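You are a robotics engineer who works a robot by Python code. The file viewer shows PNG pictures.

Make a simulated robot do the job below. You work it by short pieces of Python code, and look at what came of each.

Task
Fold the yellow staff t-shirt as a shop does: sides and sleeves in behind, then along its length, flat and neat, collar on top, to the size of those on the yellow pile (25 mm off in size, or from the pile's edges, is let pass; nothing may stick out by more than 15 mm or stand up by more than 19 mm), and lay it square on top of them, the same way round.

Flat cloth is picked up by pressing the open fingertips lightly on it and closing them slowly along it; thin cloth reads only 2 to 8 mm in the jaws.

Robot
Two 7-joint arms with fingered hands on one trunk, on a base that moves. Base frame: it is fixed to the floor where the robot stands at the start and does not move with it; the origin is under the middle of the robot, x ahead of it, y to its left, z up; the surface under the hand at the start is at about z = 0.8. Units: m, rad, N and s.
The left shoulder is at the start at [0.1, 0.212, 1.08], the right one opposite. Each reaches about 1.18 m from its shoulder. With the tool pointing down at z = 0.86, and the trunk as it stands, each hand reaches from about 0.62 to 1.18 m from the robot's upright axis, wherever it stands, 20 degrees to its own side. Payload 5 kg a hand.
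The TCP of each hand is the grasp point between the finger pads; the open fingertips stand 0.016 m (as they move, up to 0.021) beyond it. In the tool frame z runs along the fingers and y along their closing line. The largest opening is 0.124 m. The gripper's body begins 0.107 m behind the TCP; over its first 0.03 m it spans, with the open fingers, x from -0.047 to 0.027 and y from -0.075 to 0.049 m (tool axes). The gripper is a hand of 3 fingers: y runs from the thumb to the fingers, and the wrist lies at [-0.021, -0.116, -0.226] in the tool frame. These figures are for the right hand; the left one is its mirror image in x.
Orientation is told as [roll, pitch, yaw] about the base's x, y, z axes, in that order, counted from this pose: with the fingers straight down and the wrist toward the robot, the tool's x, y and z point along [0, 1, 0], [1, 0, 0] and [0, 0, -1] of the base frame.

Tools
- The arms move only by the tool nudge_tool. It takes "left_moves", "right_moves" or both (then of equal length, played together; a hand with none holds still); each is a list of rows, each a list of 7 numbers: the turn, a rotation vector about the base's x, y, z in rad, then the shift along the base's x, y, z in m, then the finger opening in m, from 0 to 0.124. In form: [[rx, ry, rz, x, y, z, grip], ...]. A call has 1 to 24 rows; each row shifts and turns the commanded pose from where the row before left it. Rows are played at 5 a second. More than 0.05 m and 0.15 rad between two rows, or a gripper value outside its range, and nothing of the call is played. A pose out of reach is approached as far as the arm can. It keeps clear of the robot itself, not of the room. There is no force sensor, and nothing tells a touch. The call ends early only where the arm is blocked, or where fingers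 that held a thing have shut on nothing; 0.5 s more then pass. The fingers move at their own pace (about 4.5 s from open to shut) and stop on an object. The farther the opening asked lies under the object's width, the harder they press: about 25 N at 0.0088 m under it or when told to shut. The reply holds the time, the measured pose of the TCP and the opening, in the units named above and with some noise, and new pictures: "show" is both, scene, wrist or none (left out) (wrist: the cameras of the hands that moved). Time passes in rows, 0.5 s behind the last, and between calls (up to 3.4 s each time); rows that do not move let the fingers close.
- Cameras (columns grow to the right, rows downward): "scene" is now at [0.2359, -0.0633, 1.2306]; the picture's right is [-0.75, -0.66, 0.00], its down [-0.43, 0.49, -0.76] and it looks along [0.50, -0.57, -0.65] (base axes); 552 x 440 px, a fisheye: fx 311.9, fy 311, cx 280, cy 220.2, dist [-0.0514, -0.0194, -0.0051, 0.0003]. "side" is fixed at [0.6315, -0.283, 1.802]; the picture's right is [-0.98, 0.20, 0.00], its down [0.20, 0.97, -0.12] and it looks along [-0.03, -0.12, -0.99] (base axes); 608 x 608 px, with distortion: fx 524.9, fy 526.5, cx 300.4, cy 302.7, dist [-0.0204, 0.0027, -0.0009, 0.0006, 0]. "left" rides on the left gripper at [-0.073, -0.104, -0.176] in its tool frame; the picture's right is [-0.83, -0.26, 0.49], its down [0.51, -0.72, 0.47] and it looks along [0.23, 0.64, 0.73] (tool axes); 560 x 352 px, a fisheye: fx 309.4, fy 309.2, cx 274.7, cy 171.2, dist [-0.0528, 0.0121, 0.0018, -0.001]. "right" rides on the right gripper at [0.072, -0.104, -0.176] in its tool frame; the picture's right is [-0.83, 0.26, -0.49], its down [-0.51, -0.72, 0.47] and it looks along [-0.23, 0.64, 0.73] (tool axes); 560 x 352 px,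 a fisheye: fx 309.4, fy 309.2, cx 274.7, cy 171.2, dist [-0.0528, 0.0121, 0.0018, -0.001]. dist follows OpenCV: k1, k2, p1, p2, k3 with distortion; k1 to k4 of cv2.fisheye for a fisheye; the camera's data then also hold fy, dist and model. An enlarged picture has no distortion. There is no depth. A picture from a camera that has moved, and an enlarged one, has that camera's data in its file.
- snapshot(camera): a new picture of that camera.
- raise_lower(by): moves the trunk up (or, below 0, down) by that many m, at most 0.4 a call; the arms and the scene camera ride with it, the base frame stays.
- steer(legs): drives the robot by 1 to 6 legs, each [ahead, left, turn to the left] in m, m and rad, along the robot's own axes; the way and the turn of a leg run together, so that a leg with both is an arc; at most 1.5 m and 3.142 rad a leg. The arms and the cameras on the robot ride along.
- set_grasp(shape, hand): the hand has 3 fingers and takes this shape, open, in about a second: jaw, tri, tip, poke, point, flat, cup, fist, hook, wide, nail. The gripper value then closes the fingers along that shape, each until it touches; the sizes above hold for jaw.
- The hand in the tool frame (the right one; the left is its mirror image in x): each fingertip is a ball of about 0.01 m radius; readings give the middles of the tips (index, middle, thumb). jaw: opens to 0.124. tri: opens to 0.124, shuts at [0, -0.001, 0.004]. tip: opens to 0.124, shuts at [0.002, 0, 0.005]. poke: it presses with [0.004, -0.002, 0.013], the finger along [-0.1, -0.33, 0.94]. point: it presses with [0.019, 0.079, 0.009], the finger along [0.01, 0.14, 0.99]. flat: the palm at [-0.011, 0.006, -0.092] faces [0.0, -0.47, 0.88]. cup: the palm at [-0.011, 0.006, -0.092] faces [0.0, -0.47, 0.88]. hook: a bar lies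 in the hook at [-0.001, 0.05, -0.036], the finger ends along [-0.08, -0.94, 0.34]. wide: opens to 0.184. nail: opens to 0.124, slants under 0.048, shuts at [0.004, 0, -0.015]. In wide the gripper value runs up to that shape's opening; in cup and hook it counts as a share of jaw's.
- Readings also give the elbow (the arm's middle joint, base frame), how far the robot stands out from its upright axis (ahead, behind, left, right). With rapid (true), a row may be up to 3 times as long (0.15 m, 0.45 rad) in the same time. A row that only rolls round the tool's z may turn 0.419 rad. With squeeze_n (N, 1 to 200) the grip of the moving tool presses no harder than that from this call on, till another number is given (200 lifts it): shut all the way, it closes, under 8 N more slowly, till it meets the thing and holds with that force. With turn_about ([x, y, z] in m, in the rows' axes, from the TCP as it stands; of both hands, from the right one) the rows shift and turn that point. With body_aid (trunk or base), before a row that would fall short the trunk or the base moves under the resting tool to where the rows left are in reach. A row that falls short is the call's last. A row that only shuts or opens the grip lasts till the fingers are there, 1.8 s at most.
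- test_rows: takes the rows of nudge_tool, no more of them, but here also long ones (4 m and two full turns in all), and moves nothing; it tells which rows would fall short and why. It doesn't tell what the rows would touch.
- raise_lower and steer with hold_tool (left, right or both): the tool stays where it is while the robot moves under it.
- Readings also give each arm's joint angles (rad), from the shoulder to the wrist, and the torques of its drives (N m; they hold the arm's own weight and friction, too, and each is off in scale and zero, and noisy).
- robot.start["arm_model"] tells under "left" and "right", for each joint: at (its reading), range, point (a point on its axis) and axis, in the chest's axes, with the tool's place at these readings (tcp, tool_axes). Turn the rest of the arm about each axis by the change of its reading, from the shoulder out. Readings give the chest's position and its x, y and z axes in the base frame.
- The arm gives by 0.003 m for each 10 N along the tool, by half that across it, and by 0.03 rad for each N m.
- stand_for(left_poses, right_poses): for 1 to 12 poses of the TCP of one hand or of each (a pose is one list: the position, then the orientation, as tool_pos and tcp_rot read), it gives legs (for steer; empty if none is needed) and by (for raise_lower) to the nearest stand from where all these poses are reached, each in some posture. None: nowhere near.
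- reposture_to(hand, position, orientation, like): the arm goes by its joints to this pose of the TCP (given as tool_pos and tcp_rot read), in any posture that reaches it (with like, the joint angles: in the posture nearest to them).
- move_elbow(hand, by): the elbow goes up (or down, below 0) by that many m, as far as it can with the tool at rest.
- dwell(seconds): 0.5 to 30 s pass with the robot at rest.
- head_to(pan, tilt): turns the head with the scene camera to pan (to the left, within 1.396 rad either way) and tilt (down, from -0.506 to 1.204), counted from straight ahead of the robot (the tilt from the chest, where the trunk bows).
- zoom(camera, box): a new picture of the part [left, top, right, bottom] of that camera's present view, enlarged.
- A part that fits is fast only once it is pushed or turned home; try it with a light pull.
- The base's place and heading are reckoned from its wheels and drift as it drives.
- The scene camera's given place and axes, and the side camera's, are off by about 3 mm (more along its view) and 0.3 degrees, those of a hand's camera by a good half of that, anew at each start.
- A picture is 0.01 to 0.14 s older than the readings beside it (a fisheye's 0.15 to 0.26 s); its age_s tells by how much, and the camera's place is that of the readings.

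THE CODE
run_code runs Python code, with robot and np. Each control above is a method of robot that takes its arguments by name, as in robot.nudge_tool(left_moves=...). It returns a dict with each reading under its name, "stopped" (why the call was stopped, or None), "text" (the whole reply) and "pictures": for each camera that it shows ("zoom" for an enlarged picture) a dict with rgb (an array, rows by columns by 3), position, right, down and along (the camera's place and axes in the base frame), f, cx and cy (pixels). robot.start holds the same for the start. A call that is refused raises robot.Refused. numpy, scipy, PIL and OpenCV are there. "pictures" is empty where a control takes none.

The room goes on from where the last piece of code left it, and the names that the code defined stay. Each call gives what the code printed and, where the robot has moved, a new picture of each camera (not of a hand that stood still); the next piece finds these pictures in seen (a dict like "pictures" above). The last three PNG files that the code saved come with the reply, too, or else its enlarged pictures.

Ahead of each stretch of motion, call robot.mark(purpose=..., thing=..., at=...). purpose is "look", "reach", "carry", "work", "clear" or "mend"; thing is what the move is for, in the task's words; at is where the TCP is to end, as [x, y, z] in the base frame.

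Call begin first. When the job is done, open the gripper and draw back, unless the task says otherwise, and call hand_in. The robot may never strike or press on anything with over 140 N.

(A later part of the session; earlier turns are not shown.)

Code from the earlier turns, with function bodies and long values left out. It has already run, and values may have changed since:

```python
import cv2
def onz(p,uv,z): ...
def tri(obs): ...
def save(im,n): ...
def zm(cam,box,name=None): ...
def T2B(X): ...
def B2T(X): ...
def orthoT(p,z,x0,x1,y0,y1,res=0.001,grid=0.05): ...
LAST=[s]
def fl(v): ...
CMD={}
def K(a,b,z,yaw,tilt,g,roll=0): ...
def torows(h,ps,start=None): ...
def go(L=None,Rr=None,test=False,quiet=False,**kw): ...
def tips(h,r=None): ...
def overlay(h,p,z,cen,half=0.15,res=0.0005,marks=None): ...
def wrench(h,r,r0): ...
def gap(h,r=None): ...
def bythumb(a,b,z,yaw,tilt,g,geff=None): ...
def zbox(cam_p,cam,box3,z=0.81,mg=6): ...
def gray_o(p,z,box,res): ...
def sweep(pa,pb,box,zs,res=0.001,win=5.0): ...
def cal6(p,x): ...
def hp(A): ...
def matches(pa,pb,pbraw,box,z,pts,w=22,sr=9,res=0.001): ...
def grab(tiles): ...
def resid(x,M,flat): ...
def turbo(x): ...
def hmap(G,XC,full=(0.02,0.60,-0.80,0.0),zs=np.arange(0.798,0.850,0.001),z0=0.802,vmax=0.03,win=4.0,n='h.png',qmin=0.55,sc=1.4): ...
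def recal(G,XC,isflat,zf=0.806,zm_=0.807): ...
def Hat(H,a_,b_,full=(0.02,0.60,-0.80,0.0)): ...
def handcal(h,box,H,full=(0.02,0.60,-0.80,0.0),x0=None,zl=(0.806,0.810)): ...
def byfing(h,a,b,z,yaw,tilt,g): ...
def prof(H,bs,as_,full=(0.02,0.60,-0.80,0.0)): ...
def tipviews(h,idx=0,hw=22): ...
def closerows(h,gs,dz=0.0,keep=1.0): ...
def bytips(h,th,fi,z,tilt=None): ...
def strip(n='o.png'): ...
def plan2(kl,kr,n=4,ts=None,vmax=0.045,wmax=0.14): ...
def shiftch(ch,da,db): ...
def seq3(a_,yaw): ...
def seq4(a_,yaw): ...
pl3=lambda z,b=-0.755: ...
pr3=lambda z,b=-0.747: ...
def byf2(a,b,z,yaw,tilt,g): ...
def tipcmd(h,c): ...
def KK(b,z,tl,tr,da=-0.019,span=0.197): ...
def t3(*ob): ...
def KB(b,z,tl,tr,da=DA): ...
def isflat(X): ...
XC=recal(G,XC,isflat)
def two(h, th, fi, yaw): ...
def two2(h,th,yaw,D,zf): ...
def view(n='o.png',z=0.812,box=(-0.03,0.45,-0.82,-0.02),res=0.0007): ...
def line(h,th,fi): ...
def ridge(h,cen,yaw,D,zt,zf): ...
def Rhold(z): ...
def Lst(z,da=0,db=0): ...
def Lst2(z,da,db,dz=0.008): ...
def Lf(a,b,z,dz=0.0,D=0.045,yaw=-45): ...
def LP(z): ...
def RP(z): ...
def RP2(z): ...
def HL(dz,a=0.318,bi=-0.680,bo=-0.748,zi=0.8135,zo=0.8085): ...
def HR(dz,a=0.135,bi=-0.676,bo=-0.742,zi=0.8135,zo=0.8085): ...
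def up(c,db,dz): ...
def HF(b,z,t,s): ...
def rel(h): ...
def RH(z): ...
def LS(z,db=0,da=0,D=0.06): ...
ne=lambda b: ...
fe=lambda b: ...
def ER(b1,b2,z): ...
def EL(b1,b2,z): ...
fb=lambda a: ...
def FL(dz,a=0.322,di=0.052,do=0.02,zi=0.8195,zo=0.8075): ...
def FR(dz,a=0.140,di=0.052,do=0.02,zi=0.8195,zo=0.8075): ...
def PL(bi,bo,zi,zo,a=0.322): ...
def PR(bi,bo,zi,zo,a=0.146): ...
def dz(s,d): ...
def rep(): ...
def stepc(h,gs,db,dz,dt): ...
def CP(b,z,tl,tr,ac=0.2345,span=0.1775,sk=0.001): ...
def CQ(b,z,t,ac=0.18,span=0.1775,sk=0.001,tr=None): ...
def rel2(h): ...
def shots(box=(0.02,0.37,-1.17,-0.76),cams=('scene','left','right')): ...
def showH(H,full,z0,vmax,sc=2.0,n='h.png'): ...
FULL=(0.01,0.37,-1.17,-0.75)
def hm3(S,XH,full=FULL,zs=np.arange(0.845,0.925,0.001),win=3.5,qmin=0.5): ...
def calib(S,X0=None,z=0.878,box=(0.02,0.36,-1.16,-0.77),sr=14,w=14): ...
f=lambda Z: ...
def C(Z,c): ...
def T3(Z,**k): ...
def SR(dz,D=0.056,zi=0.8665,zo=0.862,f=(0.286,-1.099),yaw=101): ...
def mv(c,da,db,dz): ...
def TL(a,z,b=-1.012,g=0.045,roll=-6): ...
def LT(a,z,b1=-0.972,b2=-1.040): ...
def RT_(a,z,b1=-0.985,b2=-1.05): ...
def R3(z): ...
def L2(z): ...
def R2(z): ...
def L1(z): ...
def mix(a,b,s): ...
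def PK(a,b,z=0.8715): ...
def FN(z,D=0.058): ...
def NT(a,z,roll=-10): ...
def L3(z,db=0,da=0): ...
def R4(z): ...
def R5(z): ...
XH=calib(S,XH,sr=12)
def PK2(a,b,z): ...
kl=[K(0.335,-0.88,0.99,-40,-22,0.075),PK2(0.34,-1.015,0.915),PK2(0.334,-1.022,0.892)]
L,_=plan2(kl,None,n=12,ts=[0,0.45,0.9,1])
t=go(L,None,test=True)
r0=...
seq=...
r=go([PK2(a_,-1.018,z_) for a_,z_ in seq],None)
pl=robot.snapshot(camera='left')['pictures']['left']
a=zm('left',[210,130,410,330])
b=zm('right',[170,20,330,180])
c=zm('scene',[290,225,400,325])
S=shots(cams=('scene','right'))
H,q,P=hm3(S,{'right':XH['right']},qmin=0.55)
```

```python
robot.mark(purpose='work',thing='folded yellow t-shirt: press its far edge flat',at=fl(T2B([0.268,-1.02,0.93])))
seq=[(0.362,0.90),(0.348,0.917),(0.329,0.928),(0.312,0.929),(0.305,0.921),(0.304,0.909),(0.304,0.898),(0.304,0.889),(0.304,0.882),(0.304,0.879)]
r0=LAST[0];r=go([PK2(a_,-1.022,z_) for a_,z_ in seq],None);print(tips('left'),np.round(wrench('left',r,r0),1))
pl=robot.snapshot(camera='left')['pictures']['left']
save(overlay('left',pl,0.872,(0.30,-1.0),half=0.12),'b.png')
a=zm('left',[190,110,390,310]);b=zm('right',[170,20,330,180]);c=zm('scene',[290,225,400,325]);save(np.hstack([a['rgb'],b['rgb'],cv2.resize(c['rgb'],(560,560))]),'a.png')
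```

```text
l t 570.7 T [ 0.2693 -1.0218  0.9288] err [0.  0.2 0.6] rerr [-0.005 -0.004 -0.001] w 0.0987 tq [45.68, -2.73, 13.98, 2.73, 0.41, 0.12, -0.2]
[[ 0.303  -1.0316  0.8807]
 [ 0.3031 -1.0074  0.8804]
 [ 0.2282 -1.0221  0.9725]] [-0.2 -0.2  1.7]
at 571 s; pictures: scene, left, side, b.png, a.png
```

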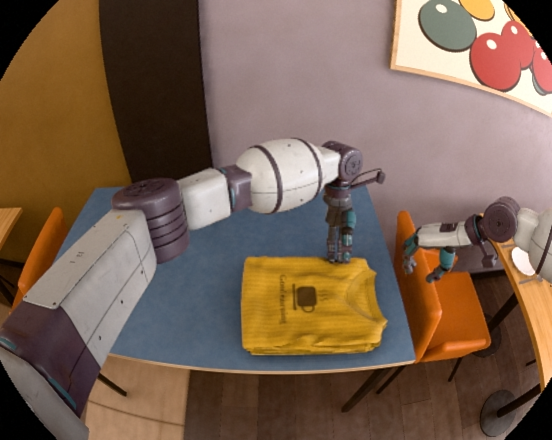

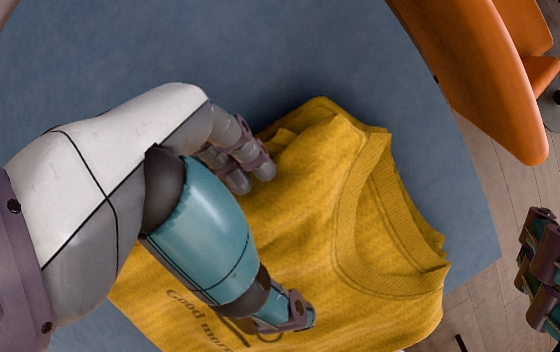

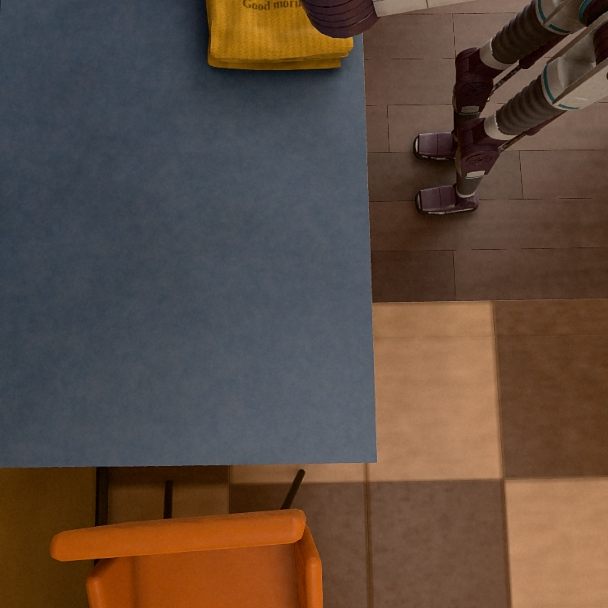

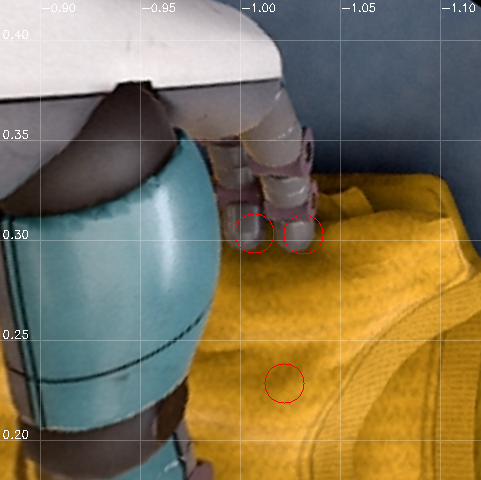

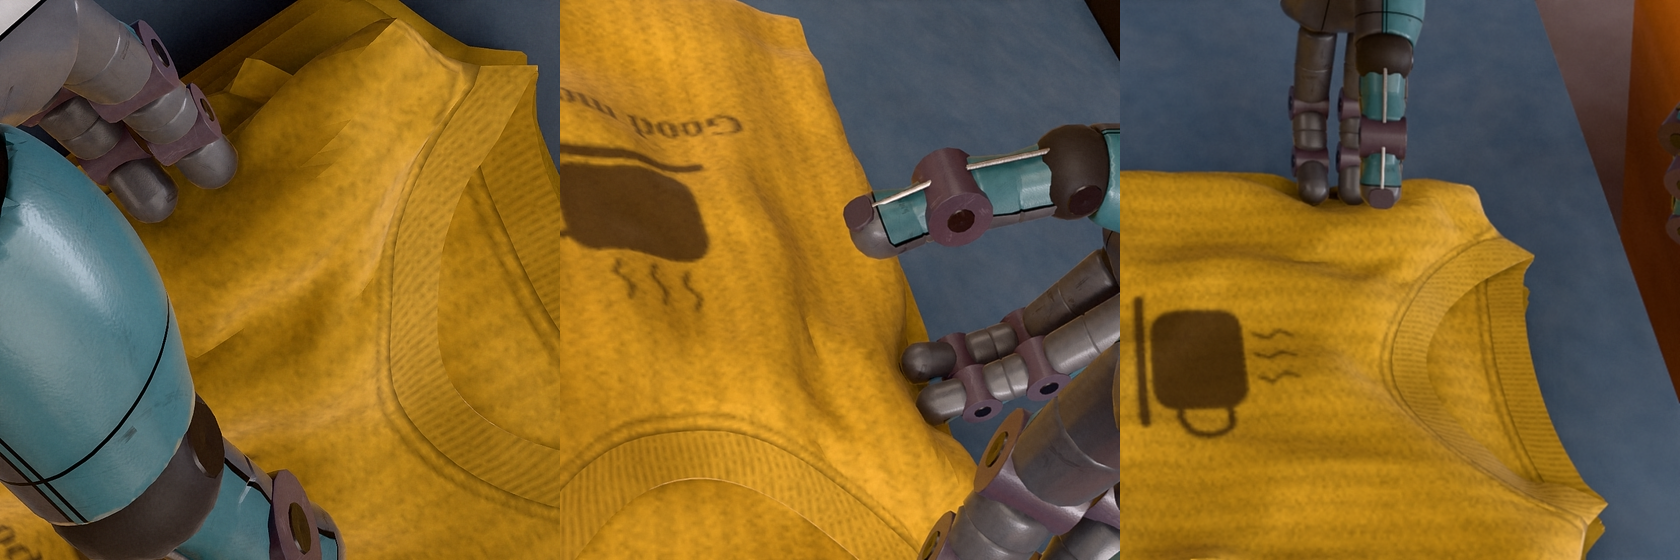

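```python
import inspect
r0=LAST[0]
print(tips('left'))
k=PK2(0.304,-1.022,0.875)
L=[CMD['left']+(k-CMD['left'])*s for s in (0.5,1,1)]
r=go(L)
print(wrench('left',r,r0)); print(tips('left'))
```

```text
[[ 0.303  -1.0316  0.8807]
 [ 0.3031 -1.0074  0.8804]
 [ 0.2282 -1.0221  0.9725]]
l t 571.4 T [ 0.2697 -1.0219  0.9261] err [0.4 0.1 1.9] rerr [-0.005 -0.006 -0.001] w 0.0983 tq [44.16, -3.14, 13.43, 2.67, 0.3, 0.13, -0.13]
[0.4999 0.3313 1.9262]
[[ 0.3036 -1.0305  0.878 ]
 [ 0.3036 -1.0075  0.8778]
 [ 0.2285 -1.0223  0.9697]]
at 571 s; pictures: scene, left, side
```

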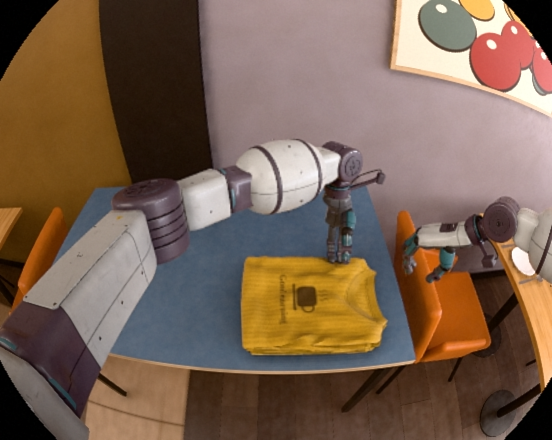

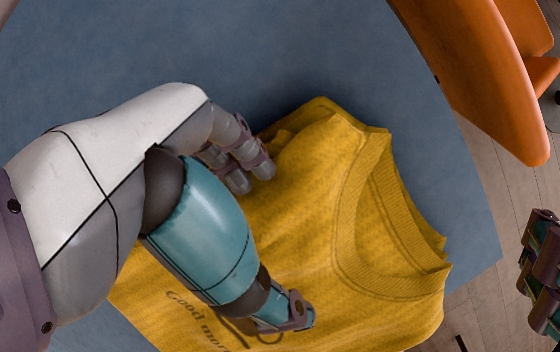

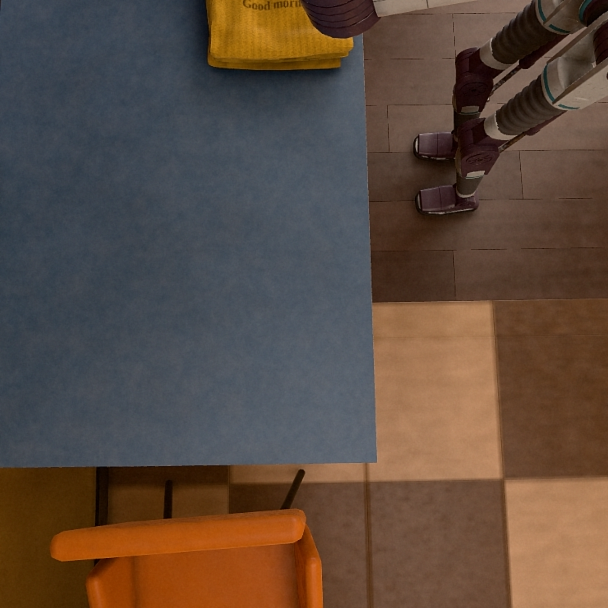

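```python
robot.mark(purpose="work",thing="yellow staff t-shirt: pat far edge flat",at=list(T2B(PK2(0.304,-0.972,0.875)[:3])))
pts=[(0.304,-1.022,0.89),(0.304,-1.02,0.91),(0.304,-1.01,0.925),(0.304,-0.985,0.927),(0.304,-0.973,0.917),(0.304,-0.972,0.90),(0.304,-0.972,0.887),(0.304,-0.972,0.879),(0.304,-0.972,0.875),(0.304,-0.972,0.875)]
r=go([PK2(*p) for p in pts])
print(wrench('left',r,r0)); print(tips('left'))
p=zm('scene',(230,230,400,370),'a.png')
```

```text
l t 573.9 T [ 0.2687 -0.9721  0.9257] err [-0.5 -0.1  1.5] rerr [-0.006 -0.006 -0.001] w 0.0987 tq [44.0, -1.02, 14.14, 2.14, 0.21, 0.07, -0.18]
[-0.1601 -1.0252  1.7102]
[[ 0.3024 -0.9799  0.8788]
 [ 0.3026 -0.9578  0.8774]
 [ 0.2275 -0.9724  0.9693]]
at 574 s; pictures: scene, left, side, a.png
```

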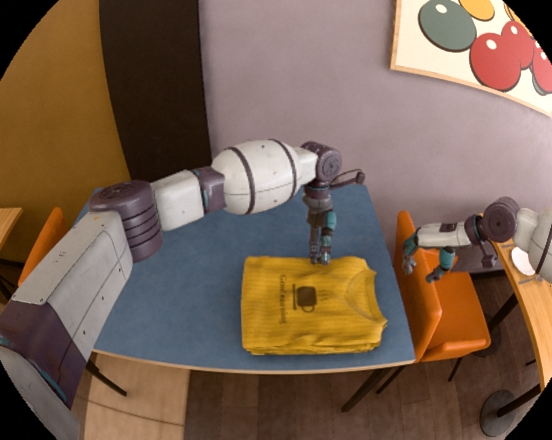

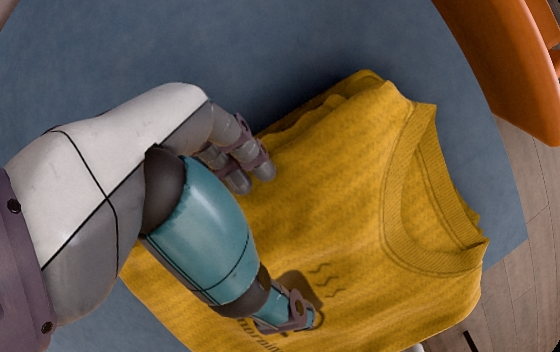

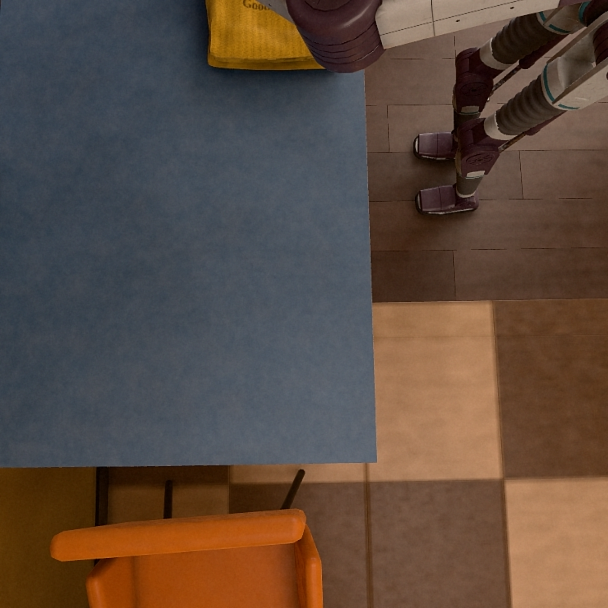

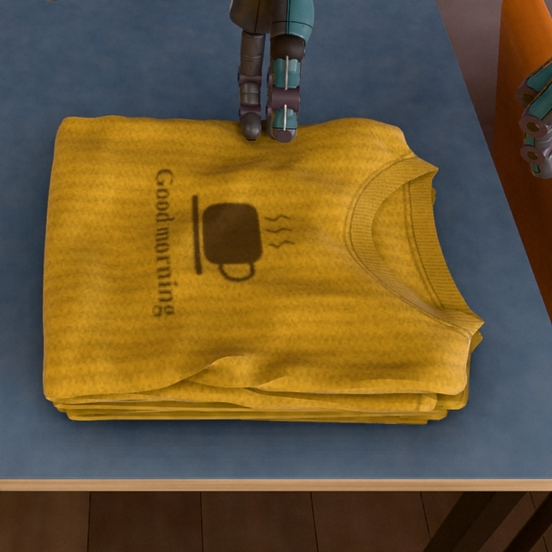

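```python
box=(0,0.38,-1.19,-0.75)
S=shots();XH=calib(S,sr=14);XH=calib(S,XH,sr=12);H,q,P=hm3(S,XH);showH(H,FULL,0.853,0.06);save(np.hstack([orthoT(P[c],0.872,*box,0.0008) for c in P]),'a.png')
```

```text
272 {'left': 76, 'right': 265} [ 0.0032 -0.0034  0.0017 -0.0008 -0.0014 -0.0003 -0.0051 -0.0012  0.0022
  0.0025  0.0038 -0.0033] med res mm 0.20455480472391357
243 {'left': 71, 'right': 231} [ 0.003  -0.0035  0.0014 -0.0006 -0.0014 -0.0007 -0.0051 -0.0011  0.002
  0.0025  0.0034 -0.003 ] med res mm 0.22401411252967138
at 574 s; pictures: h.png, a.png
```

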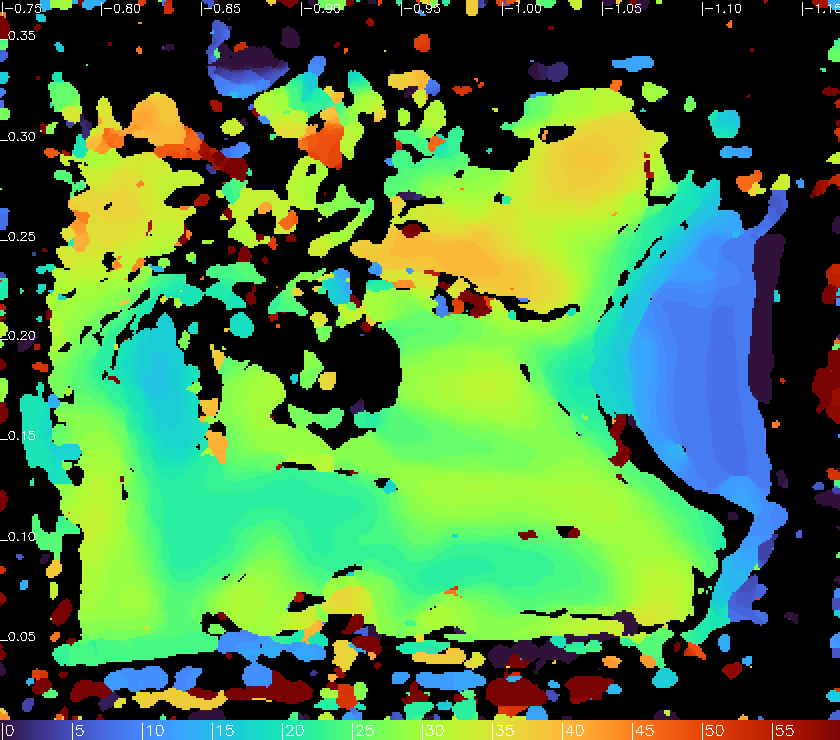

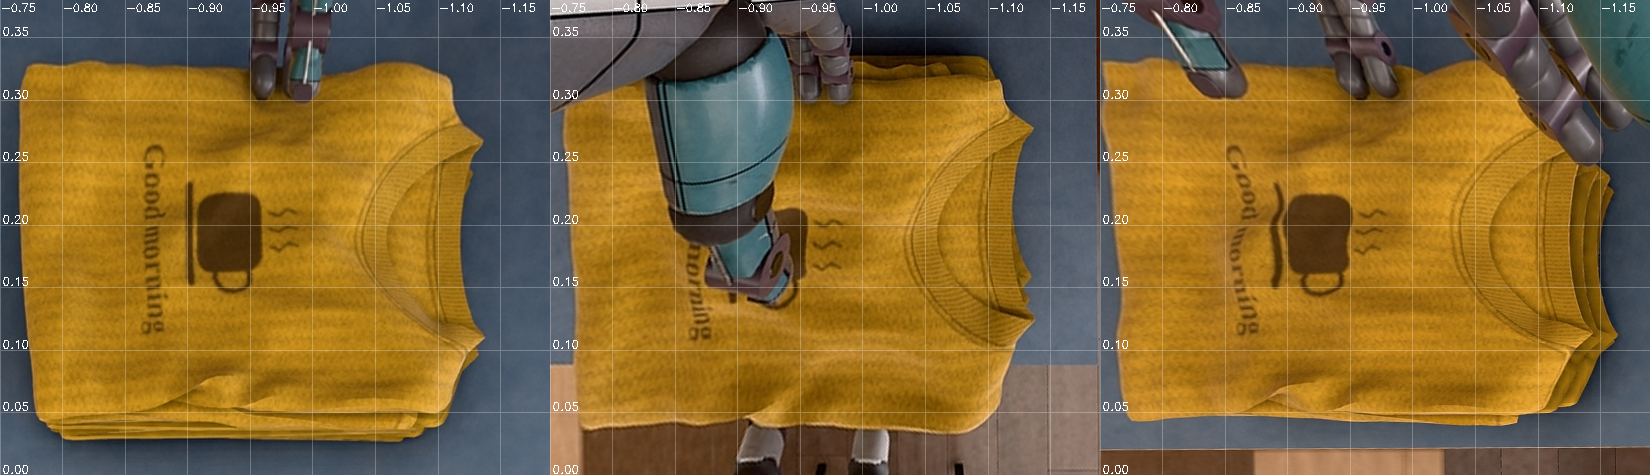

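```python
kv=K(0.335,-0.76,0.99,-72,0,0.045)
robot.mark(purpose="clear",thing="yellow staff t-shirt",at=list(T2B(kv[:3])))
k1=PK2(0.304,-0.972,0.893);k2=PK2(0.305,-0.968,0.93)
Pl,_=plan2([k1,k2,K(0.30,-0.90,1.0,-25,-32,0.08),kv],None,n=10)
print(np.round(Pl,3))
t=go(Pl,test=True)
```

```text
[[  0.269  -0.972   0.931   0.    -50.      0.      0.1  ]
 [  0.269  -0.972   0.948   0.    -50.      0.      0.1  ]
 [  0.27   -0.969   0.976   0.    -50.      0.      0.1  ]
 [  0.272  -0.963   0.985  -0.959 -49.302   0.      0.099]
 [  0.277  -0.952   0.991  -4.785 -46.52    0.      0.096]
 [  0.284  -0.937   0.995 -10.493 -42.385   0.      0.092]
 [  0.292  -0.921   0.998 -16.957 -37.726   0.      0.086]
 [  0.298  -0.905   1.    -23.05  -33.375   0.      0.082]
 [  0.303  -0.891   1.    -28.072 -29.847   0.      0.078]
 [  0.307  -0.877   1.    -32.972 -26.428   0.      0.074]
 [  0.312  -0.863   1.    -37.872 -23.028   0.      0.07 ]
 [  0.316  -0.849   0.999 -42.772 -19.649   0.      0.066]
 [  0.32   -0.834   0.999 -47.674 -16.29    0.      0.063]
 [  0.323  -0.82    0.998 -52.576 -12.955   0.      0.059]
 [  0.327  -0.805   0.997 -57.48   -9.644   0.      0.055]
 [  0.33   -0.79    0.995 -62.384  -6.359   0.      0.052]
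 [  0.333  -0.775   0.993 -67.29   -3.101   0.      0.048]
 [  0.334  -0.764   0.991 -70.626  -0.902   0.      0.046]
 [  0.335  -0.76    0.99  -72.      0.      0.      0.045]]
left 19 max step [0.027 0.139]
every row is in reach
left fingertips at the last pose, as now bent (base frame): [[0.709, -0.952, 0.985], [0.732, -0.95, 0.985], [0.703, -0.834, 0.986]]
at 574 s; pictures: scene, side
```

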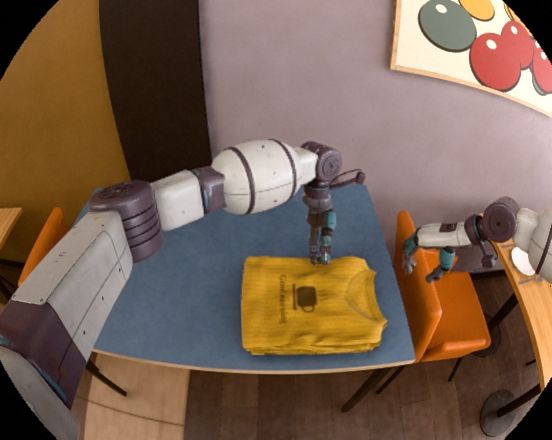

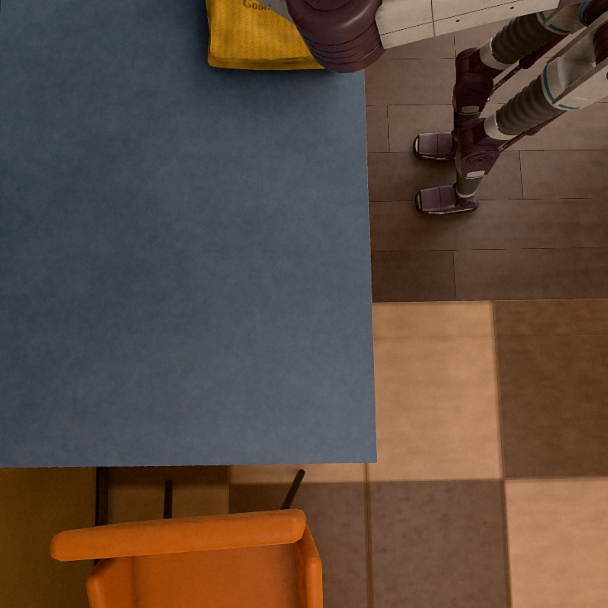

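```python
r=go(Pl)
S=shots();XH=calib(S,sr=14);XH=calib(S,XH,sr=12);H,q,P=hm3(S,XH);showH(H,FULL,0.853,0.06);save(np.hstack([orthoT(P[c],0.872,*box,0.0008) for c in P]),'a.png')
```

```text
l t 578.2 T [ 0.3352 -0.7595  0.9904] err [0.2 0.5 0.4] rerr [-0.001  0.002 -0.001] w 0.0464 tq [40.99, 5.34, 18.93, 2.93, 0.78, 0.92, -0.06]
284 {'left': 167, 'right': 268} [ 0.0031  0.0003 -0.0006 -0.002  -0.0038 -0.0012 -0.0048 -0.0018  0.003
  0.004   0.0058 -0.0024] med res mm 0.231759981313269
259 {'left': 165, 'right': 222} [ 0.0032  0.0003 -0.0003 -0.0017 -0.0034 -0.0012 -0.005  -0.0017  0.0026
  0.0046  0.005  -0.0021] med res mm 0.22450939941507128
at 578 s; pictures: scene, left, side, h.png, a.png
```

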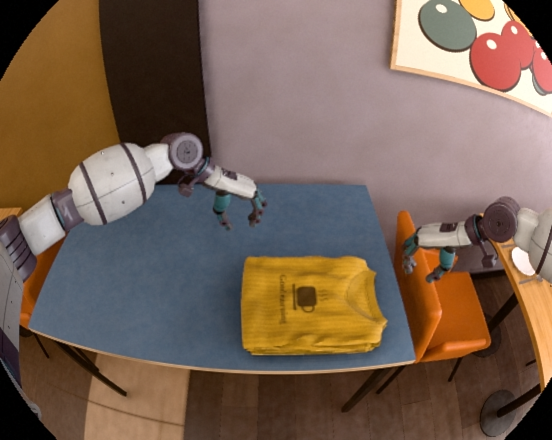

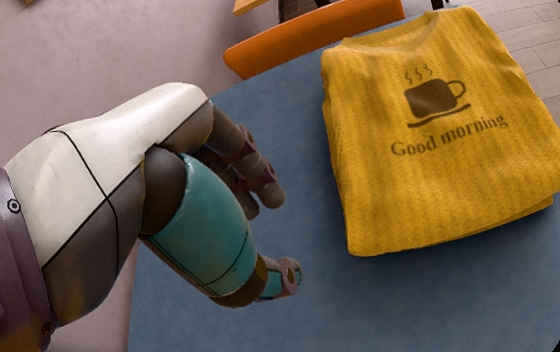

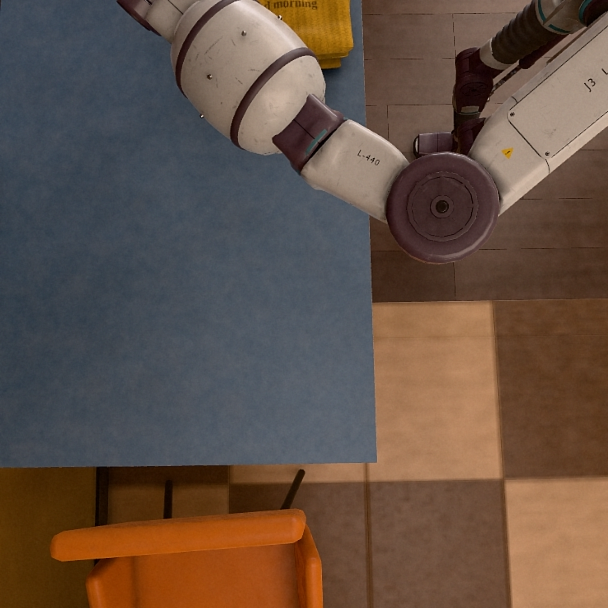

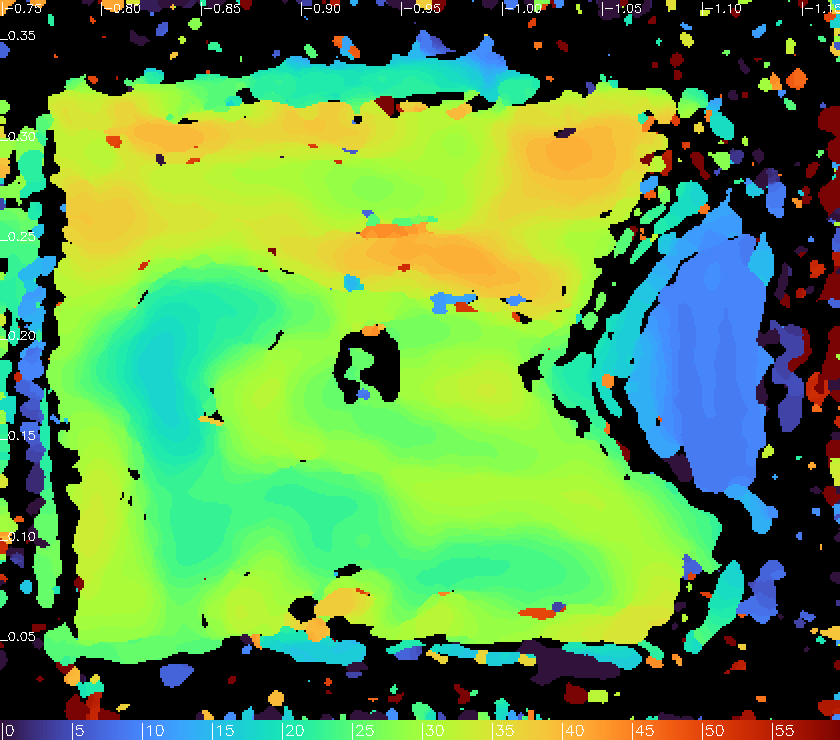

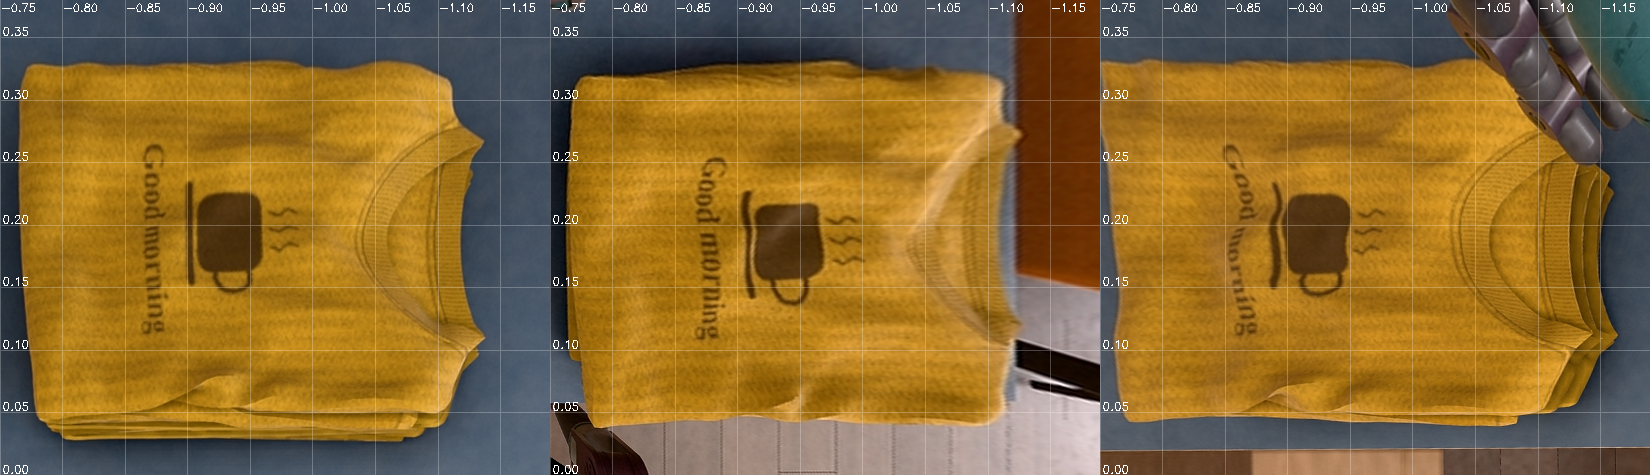

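```python
Hh=(H-0.853)*1000
# interior stats
m=np.zeros_like(H,bool)
A=FULL[1]-np.arange(H.shape[0])*0.001;Bc=FULL[3]-np.arange(H.shape[1])*0.001
m=(A[:,None]>0.055)&(A[:,None]<0.315)&(Bc[None]<-0.79)&(Bc[None]>-1.06)&(q>0.65)
print(np.nanpercentile(Hh[m],[1,5,25,50,75,95,99,99.7]))
zm('left',(290,0,560,270),'a.png')
zm('scene',(230,235,400,370),'b.png')
r=robot.snapshot(camera='right');save(r['pictures']['right']['rgb'],'c.png')
```

```text
[18. 21. 26. 30. 33. 39. 41. 41.]
at 578 s; pictures: a.png, b.png, c.png
```

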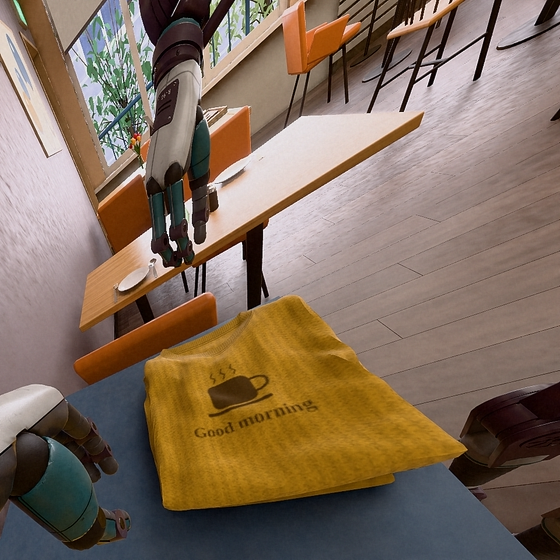

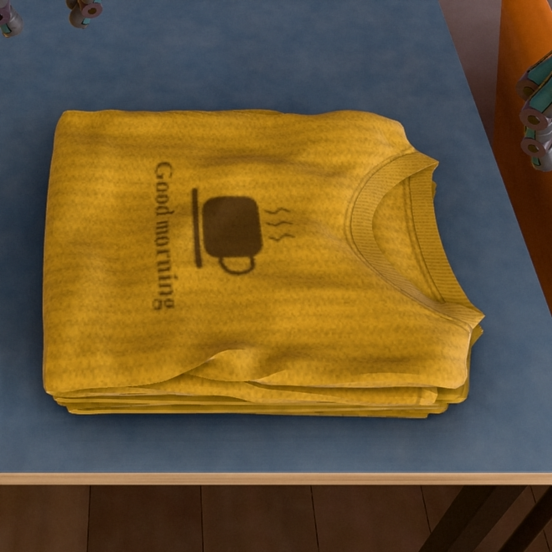

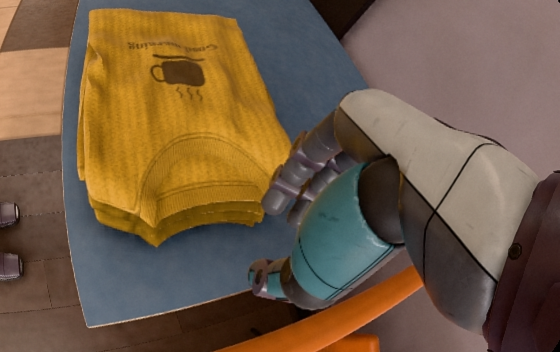

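```python
ps=robot.snapshot(camera='side')['pictures']['side']
zs_=zm('side',(200,0,380,110))
pl=P['left']
bx=(0.0,0.38,-0.84,-0.72)
ims=[]
for z in (0.803,0.83,0.855,0.875):
    ims.append(orthoT(pl,z,*bx,0.0005,0.02))
save(np.hstack(ims),'a.png')
ims=[]
for z in (0.803,0.83,0.855,0.875):
    ims.append(orthoT(zs_,z,*bx,0.0005,0.02))
save(np.hstack(ims),'b.png')
print(B2T(pl['position']),B2T(ps['position']),B2T(P['scene']['position']))
```

```text
[ 0.2371 -0.682   1.1663] [ 0.1414 -0.1754  1.802 ] [-0.2457 -0.8629  1.5453]
at 578 s; pictures: a.png, b.png
```

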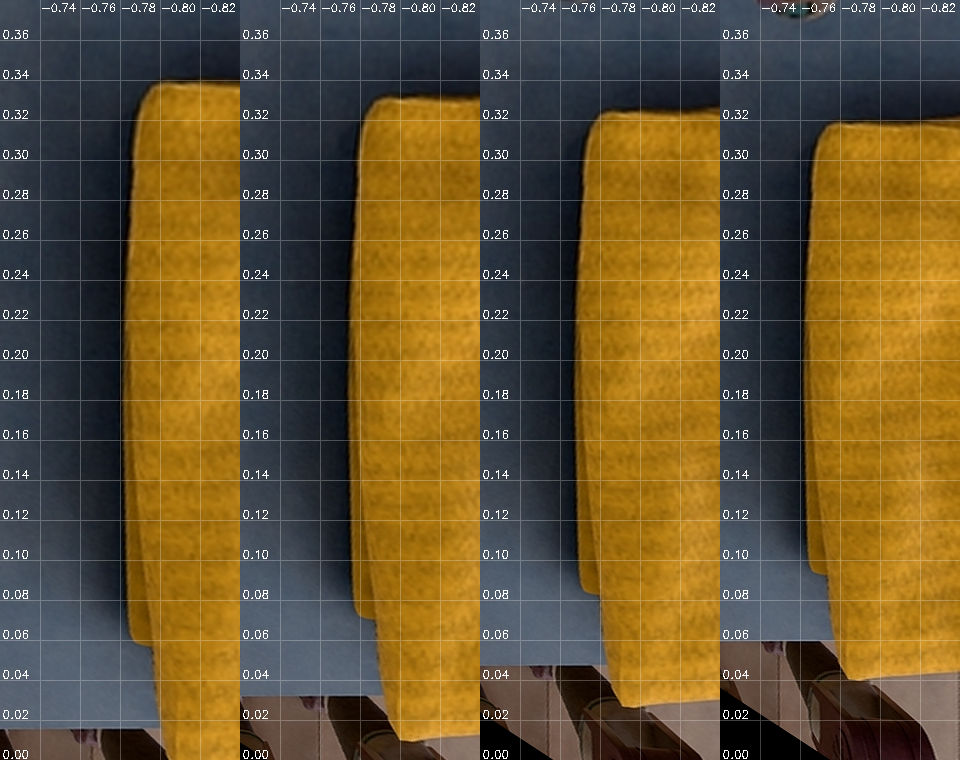

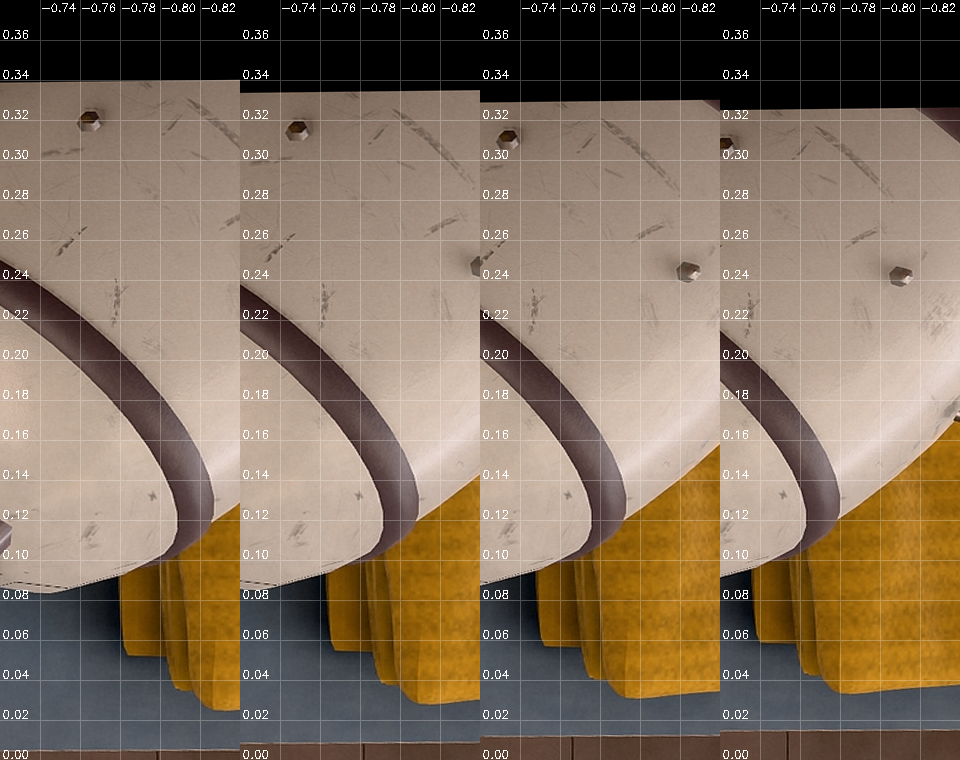

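```python
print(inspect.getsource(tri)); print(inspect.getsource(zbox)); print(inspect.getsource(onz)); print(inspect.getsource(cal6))
pr=robot.snapshot(camera='right')['pictures']['right'];psn=robot.snapshot(camera='scene')['pictures']['scene']
zr=zbox(pr,'right',(0.06,0.15,-1.16,-1.09),z=0.84); zsn=zbox(psn,'scene',(0.06,0.15,-1.16,-1.09),z=0.84)
zr2=zbox(pr,'right',(0.22,0.31,-1.16,-1.09),z=0.84); zsn2=zbox(psn,'scene',(0.22,0.31,-1.16,-1.09),z=0.84)
print(zr['rgb'].shape,zsn['rgb'].shape)
def hs(*ims):
    h=max(i.shape[0] for i in ims);return np.hstack([np.pad(i,((0,h-i.shape[0]),(0,0),(0,0))) for i in ims])
g=lambda im:np.clip(255*(im/255.)**0.75,0,255).astype(np.uint8)
save(g(hs(zr['rgb'],zsn['rgb'])),'a.png');save(g(hs(zr2['rgb'],zsn2['rgb'])),'b.png')
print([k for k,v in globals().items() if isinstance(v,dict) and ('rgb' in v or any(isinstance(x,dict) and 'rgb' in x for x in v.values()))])
```

```text
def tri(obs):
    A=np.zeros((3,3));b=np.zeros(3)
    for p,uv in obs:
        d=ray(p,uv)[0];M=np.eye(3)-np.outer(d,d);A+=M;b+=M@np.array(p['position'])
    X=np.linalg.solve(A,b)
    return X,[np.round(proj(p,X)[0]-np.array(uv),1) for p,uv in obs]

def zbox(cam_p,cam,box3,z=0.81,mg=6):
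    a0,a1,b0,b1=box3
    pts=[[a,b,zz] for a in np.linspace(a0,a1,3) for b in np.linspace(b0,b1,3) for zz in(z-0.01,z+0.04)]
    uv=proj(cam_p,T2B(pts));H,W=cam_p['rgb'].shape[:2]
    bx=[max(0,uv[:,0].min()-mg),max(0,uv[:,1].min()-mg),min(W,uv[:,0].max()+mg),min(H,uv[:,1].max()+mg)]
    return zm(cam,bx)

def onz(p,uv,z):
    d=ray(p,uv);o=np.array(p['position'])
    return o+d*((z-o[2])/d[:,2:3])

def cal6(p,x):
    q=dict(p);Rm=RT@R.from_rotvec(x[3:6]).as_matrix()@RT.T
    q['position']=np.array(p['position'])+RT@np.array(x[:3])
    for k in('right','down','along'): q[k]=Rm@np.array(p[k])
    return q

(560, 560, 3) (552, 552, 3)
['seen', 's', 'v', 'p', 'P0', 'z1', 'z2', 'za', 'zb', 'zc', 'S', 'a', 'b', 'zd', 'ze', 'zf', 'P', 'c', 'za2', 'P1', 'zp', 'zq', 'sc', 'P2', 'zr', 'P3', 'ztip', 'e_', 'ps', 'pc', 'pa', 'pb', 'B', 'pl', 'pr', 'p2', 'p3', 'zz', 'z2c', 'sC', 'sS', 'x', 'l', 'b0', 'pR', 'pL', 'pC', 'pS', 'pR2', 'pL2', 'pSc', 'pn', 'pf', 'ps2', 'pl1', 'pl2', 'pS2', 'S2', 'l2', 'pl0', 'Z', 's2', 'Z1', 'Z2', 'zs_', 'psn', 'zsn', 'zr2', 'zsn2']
at 578 s; pictures: a.png, b.png
```

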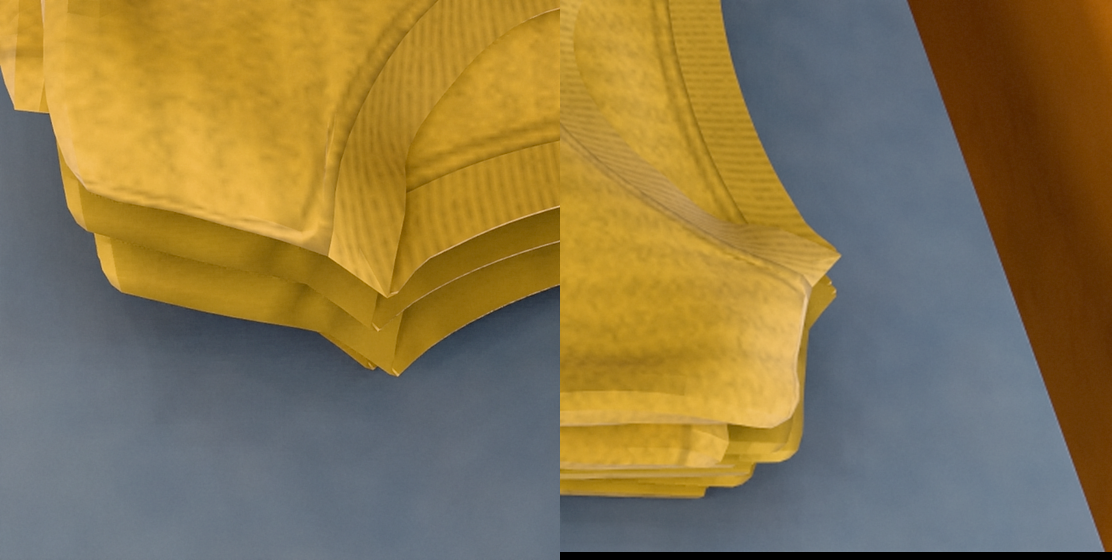

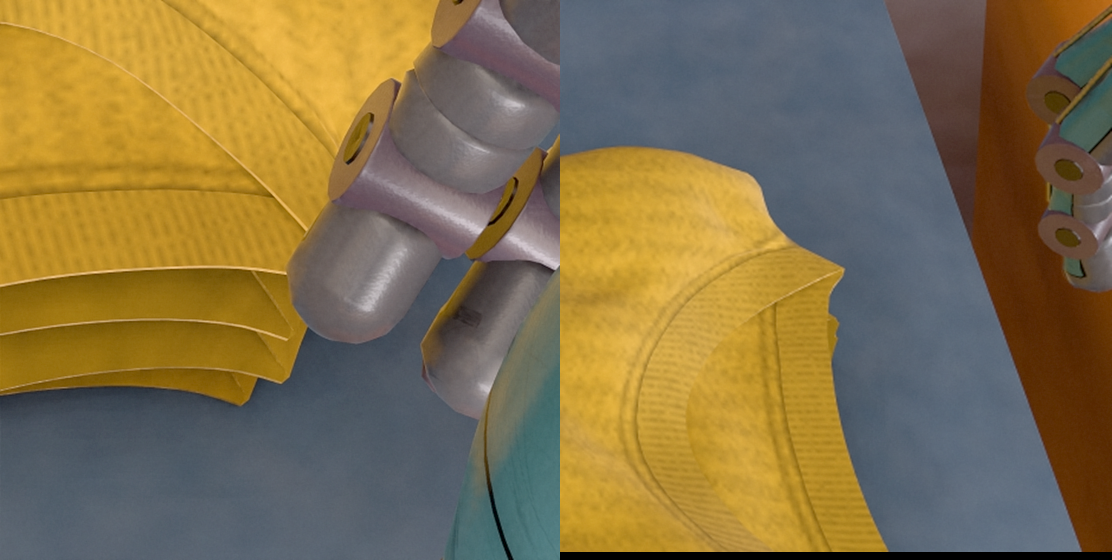

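```python
A_=cal6(zr,XH['right']);B_=cal6(zsn,XC)
for n_,u1,u2 in (('ours',(388,297),(281,256)),('pile top',(378,331),(269,273)),('pile 2',(398,375),(276,291))):
    X,e=tri([(A_,u1),(B_,u2)]);print(n_,np.round(B2T(X),4),e)
for n_,u,z in (('top',(378,331),0.846),('2',(398,375),0.828),('3',(372,369),0.81)):
    print(n_,np.round(B2T(onz(A_,u,z)[0]),4))
pl_=robot.snapshot(camera='left')['pictures']['left']
zl=zbox(pl_,'left',(0.03,0.12,-0.81,-0.76),z=0.83);zs2=zm('side',(305,35,365,85));zsn3=zbox(psn,'scene',(0.03,0.12,-0.82,-0.76),z=0.83)
save(g(hs(zl['rgb'],zs2['rgb'],zsn3['rgb'])),'a.png');print(zl['rgb'].shape,zs2['rgb'].shape)
```

```text
ours [ 0.1153 -1.1414  0.8628] [array([-2.6,  1.8]), array([-1.3, -2.2])]
pile top [ 0.1171 -1.1436  0.8435] [array([ 3.3, -2.4]), array([1.4, 2.5])]
pile 2 [ 0.123  -1.1524  0.8221] [array([-2.5,  1.9]), array([-1.3, -2.2])]
top [ 0.1157 -1.1448  0.846 ]
2 [ 0.1224 -1.1534  0.828 ]
3 [ 0.1198 -1.1457  0.81  ]
(560, 560, 3) (608, 608, 3)
at 578 s; pictures: a.png
```

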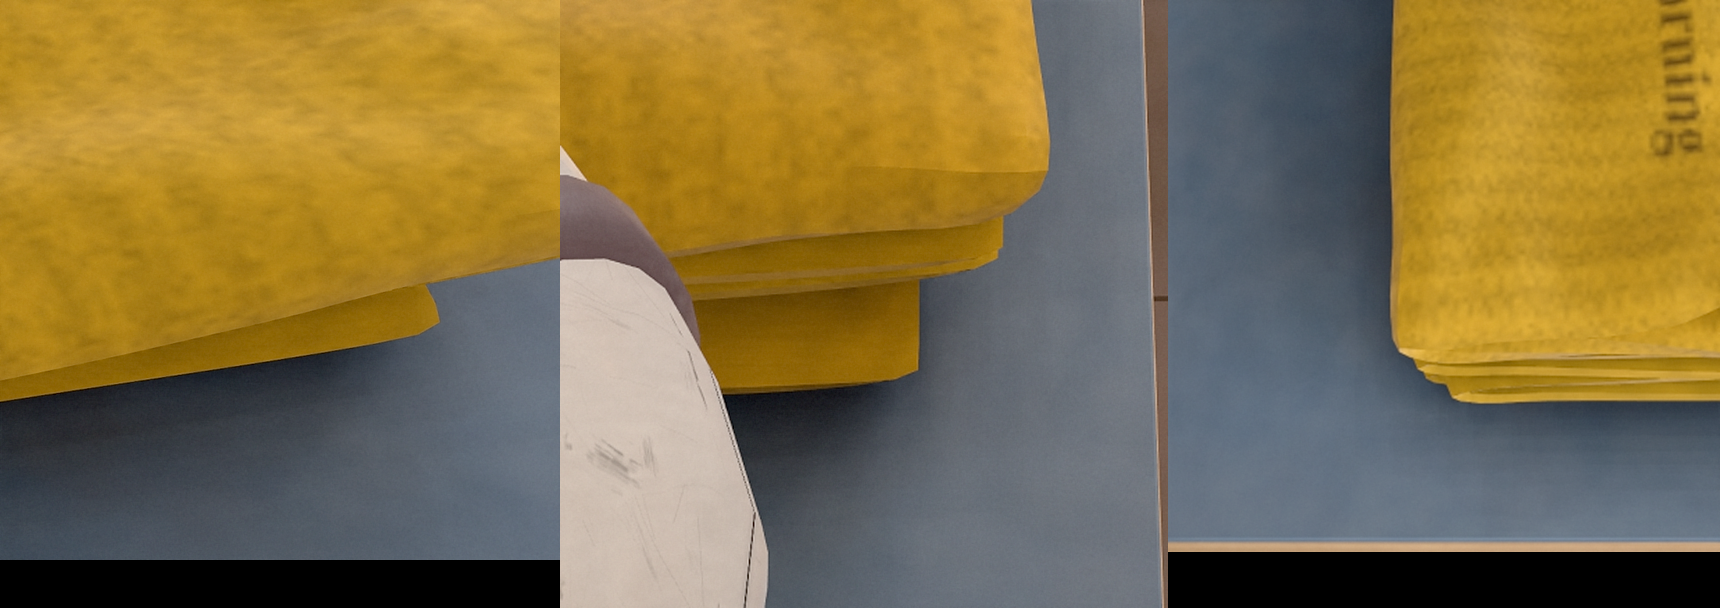

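```python
print(LAST[0]['left_fingertips'], LAST[0]['left_joint angles'])
# fold edge profile from the scene silhouette
im=orthoT(P['scene'],0.872,0.03,0.34,-0.80,-0.74,0.0005,1.0)
hsv=im.astype(float);yel=(hsv[...,0]-hsv[...,2])>30
for a_ in np.arange(0.05,0.33,0.02):
    i=int((0.34-a_)/0.0005);j=np.argmax(yel[i]);print(round(a_,2),round(-0.74-j*0.0005,4),end='; ')
```

```text
[[-0.0075, 0.0322, 0.0056], [0.0145, 0.0321, 0.0051], [-0.0012, -0.0325, 0.0035]] [1.368, 0.74, -1.318, 1.576, 1.614, -0.99, -0.56]
0.05 -0.7785; 0.07 -0.776; 0.09 -0.7745; 0.11 -0.7715; 0.13 -0.77; 0.15 -0.768; 0.17 -0.767; 0.19 -0.766; 0.21 -0.765; 0.23 -0.7645; 0.25 -0.7645; 0.27 -0.765; 0.29 -0.765; 0.31 -0.7665; 0.33 -0.74;
at 578 s; pictures: none, as the robot has not moved
```

```python
k0=K(0.232,-0.738,0.875,3.3,0,0.085)
robot.mark(purpose="reach",thing="yellow staff t-shirt: fold edge, to square it on the pile",at=list(T2B(k0[:3])))
Pl,_=plan2([K(0.27,-0.738,0.955,-25,0,0.07),K(0.234,-0.734,0.905,1,0,0.085),k0],None,n=10)
print(np.round(Pl,3))
t=robot.test_rows(left_moves=torows('left',np.array(Pl)));print(t['text'])
```

```text
[[  0.332  -0.759   0.989 -69.736   0.      0.      0.046]
 [  0.324  -0.755   0.988 -64.317   0.      0.      0.049]
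 [  0.314  -0.751   0.984 -56.548   0.      0.      0.053]
 [  0.303  -0.747   0.979 -49.013   0.      0.      0.057]
 [  0.293  -0.744   0.972 -41.709   0.      0.      0.061]
 [  0.283  -0.741   0.966 -34.632   0.      0.      0.065]
 [  0.274  -0.739   0.958 -27.777   0.      0.      0.068]
 [  0.264  -0.737   0.95  -20.93    0.      0.      0.072]
 [  0.254  -0.736   0.941 -13.605   0.      0.      0.077]
 [  0.244  -0.735   0.929  -6.704   0.      0.      0.081]
 [  0.237  -0.734   0.915  -1.269   0.      0.      0.084]
 [  0.233  -0.734   0.898   1.813   0.      0.      0.085]
 [  0.232  -0.737   0.882   3.019   0.      0.      0.085]
 [  0.232  -0.738   0.875   3.3     0.      0.      0.085]]
every row is in reach
left fingertips at the last pose, as now bent (base frame): [[0.644, -0.865, 0.87], [0.647, -0.842, 0.87], [0.581, -0.848, 0.872]]
at 578 s; pictures: scene, side
```

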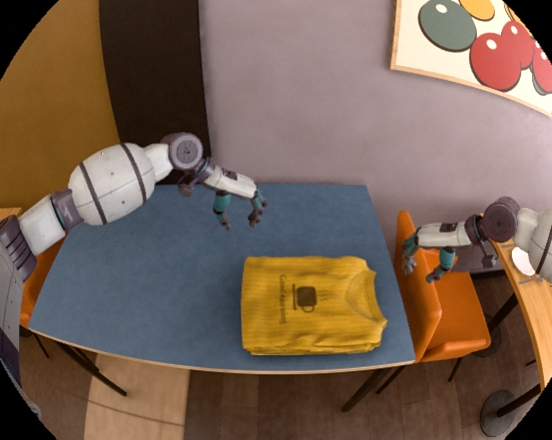

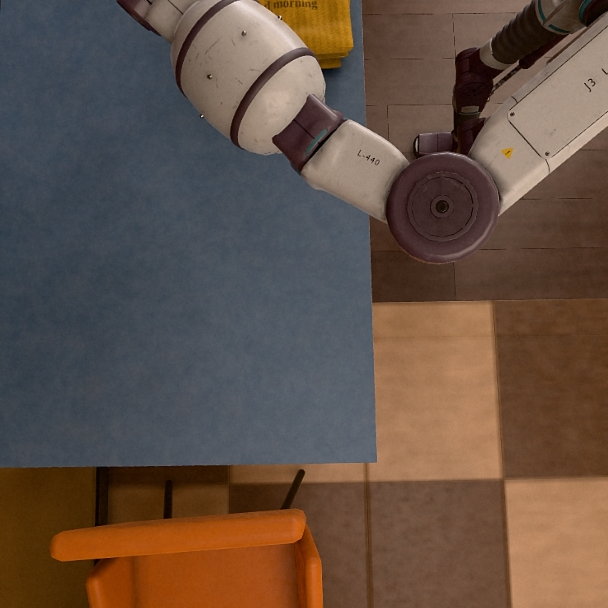

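```python
S0=S;P0_=P;H0=H.copy()
r=go(Pl);rb=r
print(tips('left'))
S=shots();Pn={'scene':cal6(S['scene'],XC),**{c:cal6(S[c],XH[c]) for c in XH}}
save(np.hstack([overlay('left',Pn[c],0.872,(0.22,-0.79),0.13) for c in ('scene','left')]),'a.png')
```

```text
l t 581.4 T [ 0.2319 -0.7382  0.8755] err [-0.1 -0.2  0.5] rerr [-0.003 -0.001 -0.005] w 0.0823 tq [31.04, 9.41, 16.33, 7.06, -1.06, 0.59, -0.07]
[[ 0.2837 -0.7436  0.871 ]
 [ 0.2838 -0.7196  0.8707]
 [ 0.1792 -0.7404  0.8726]]
at 581 s; pictures: scene, left, side, a.png
```

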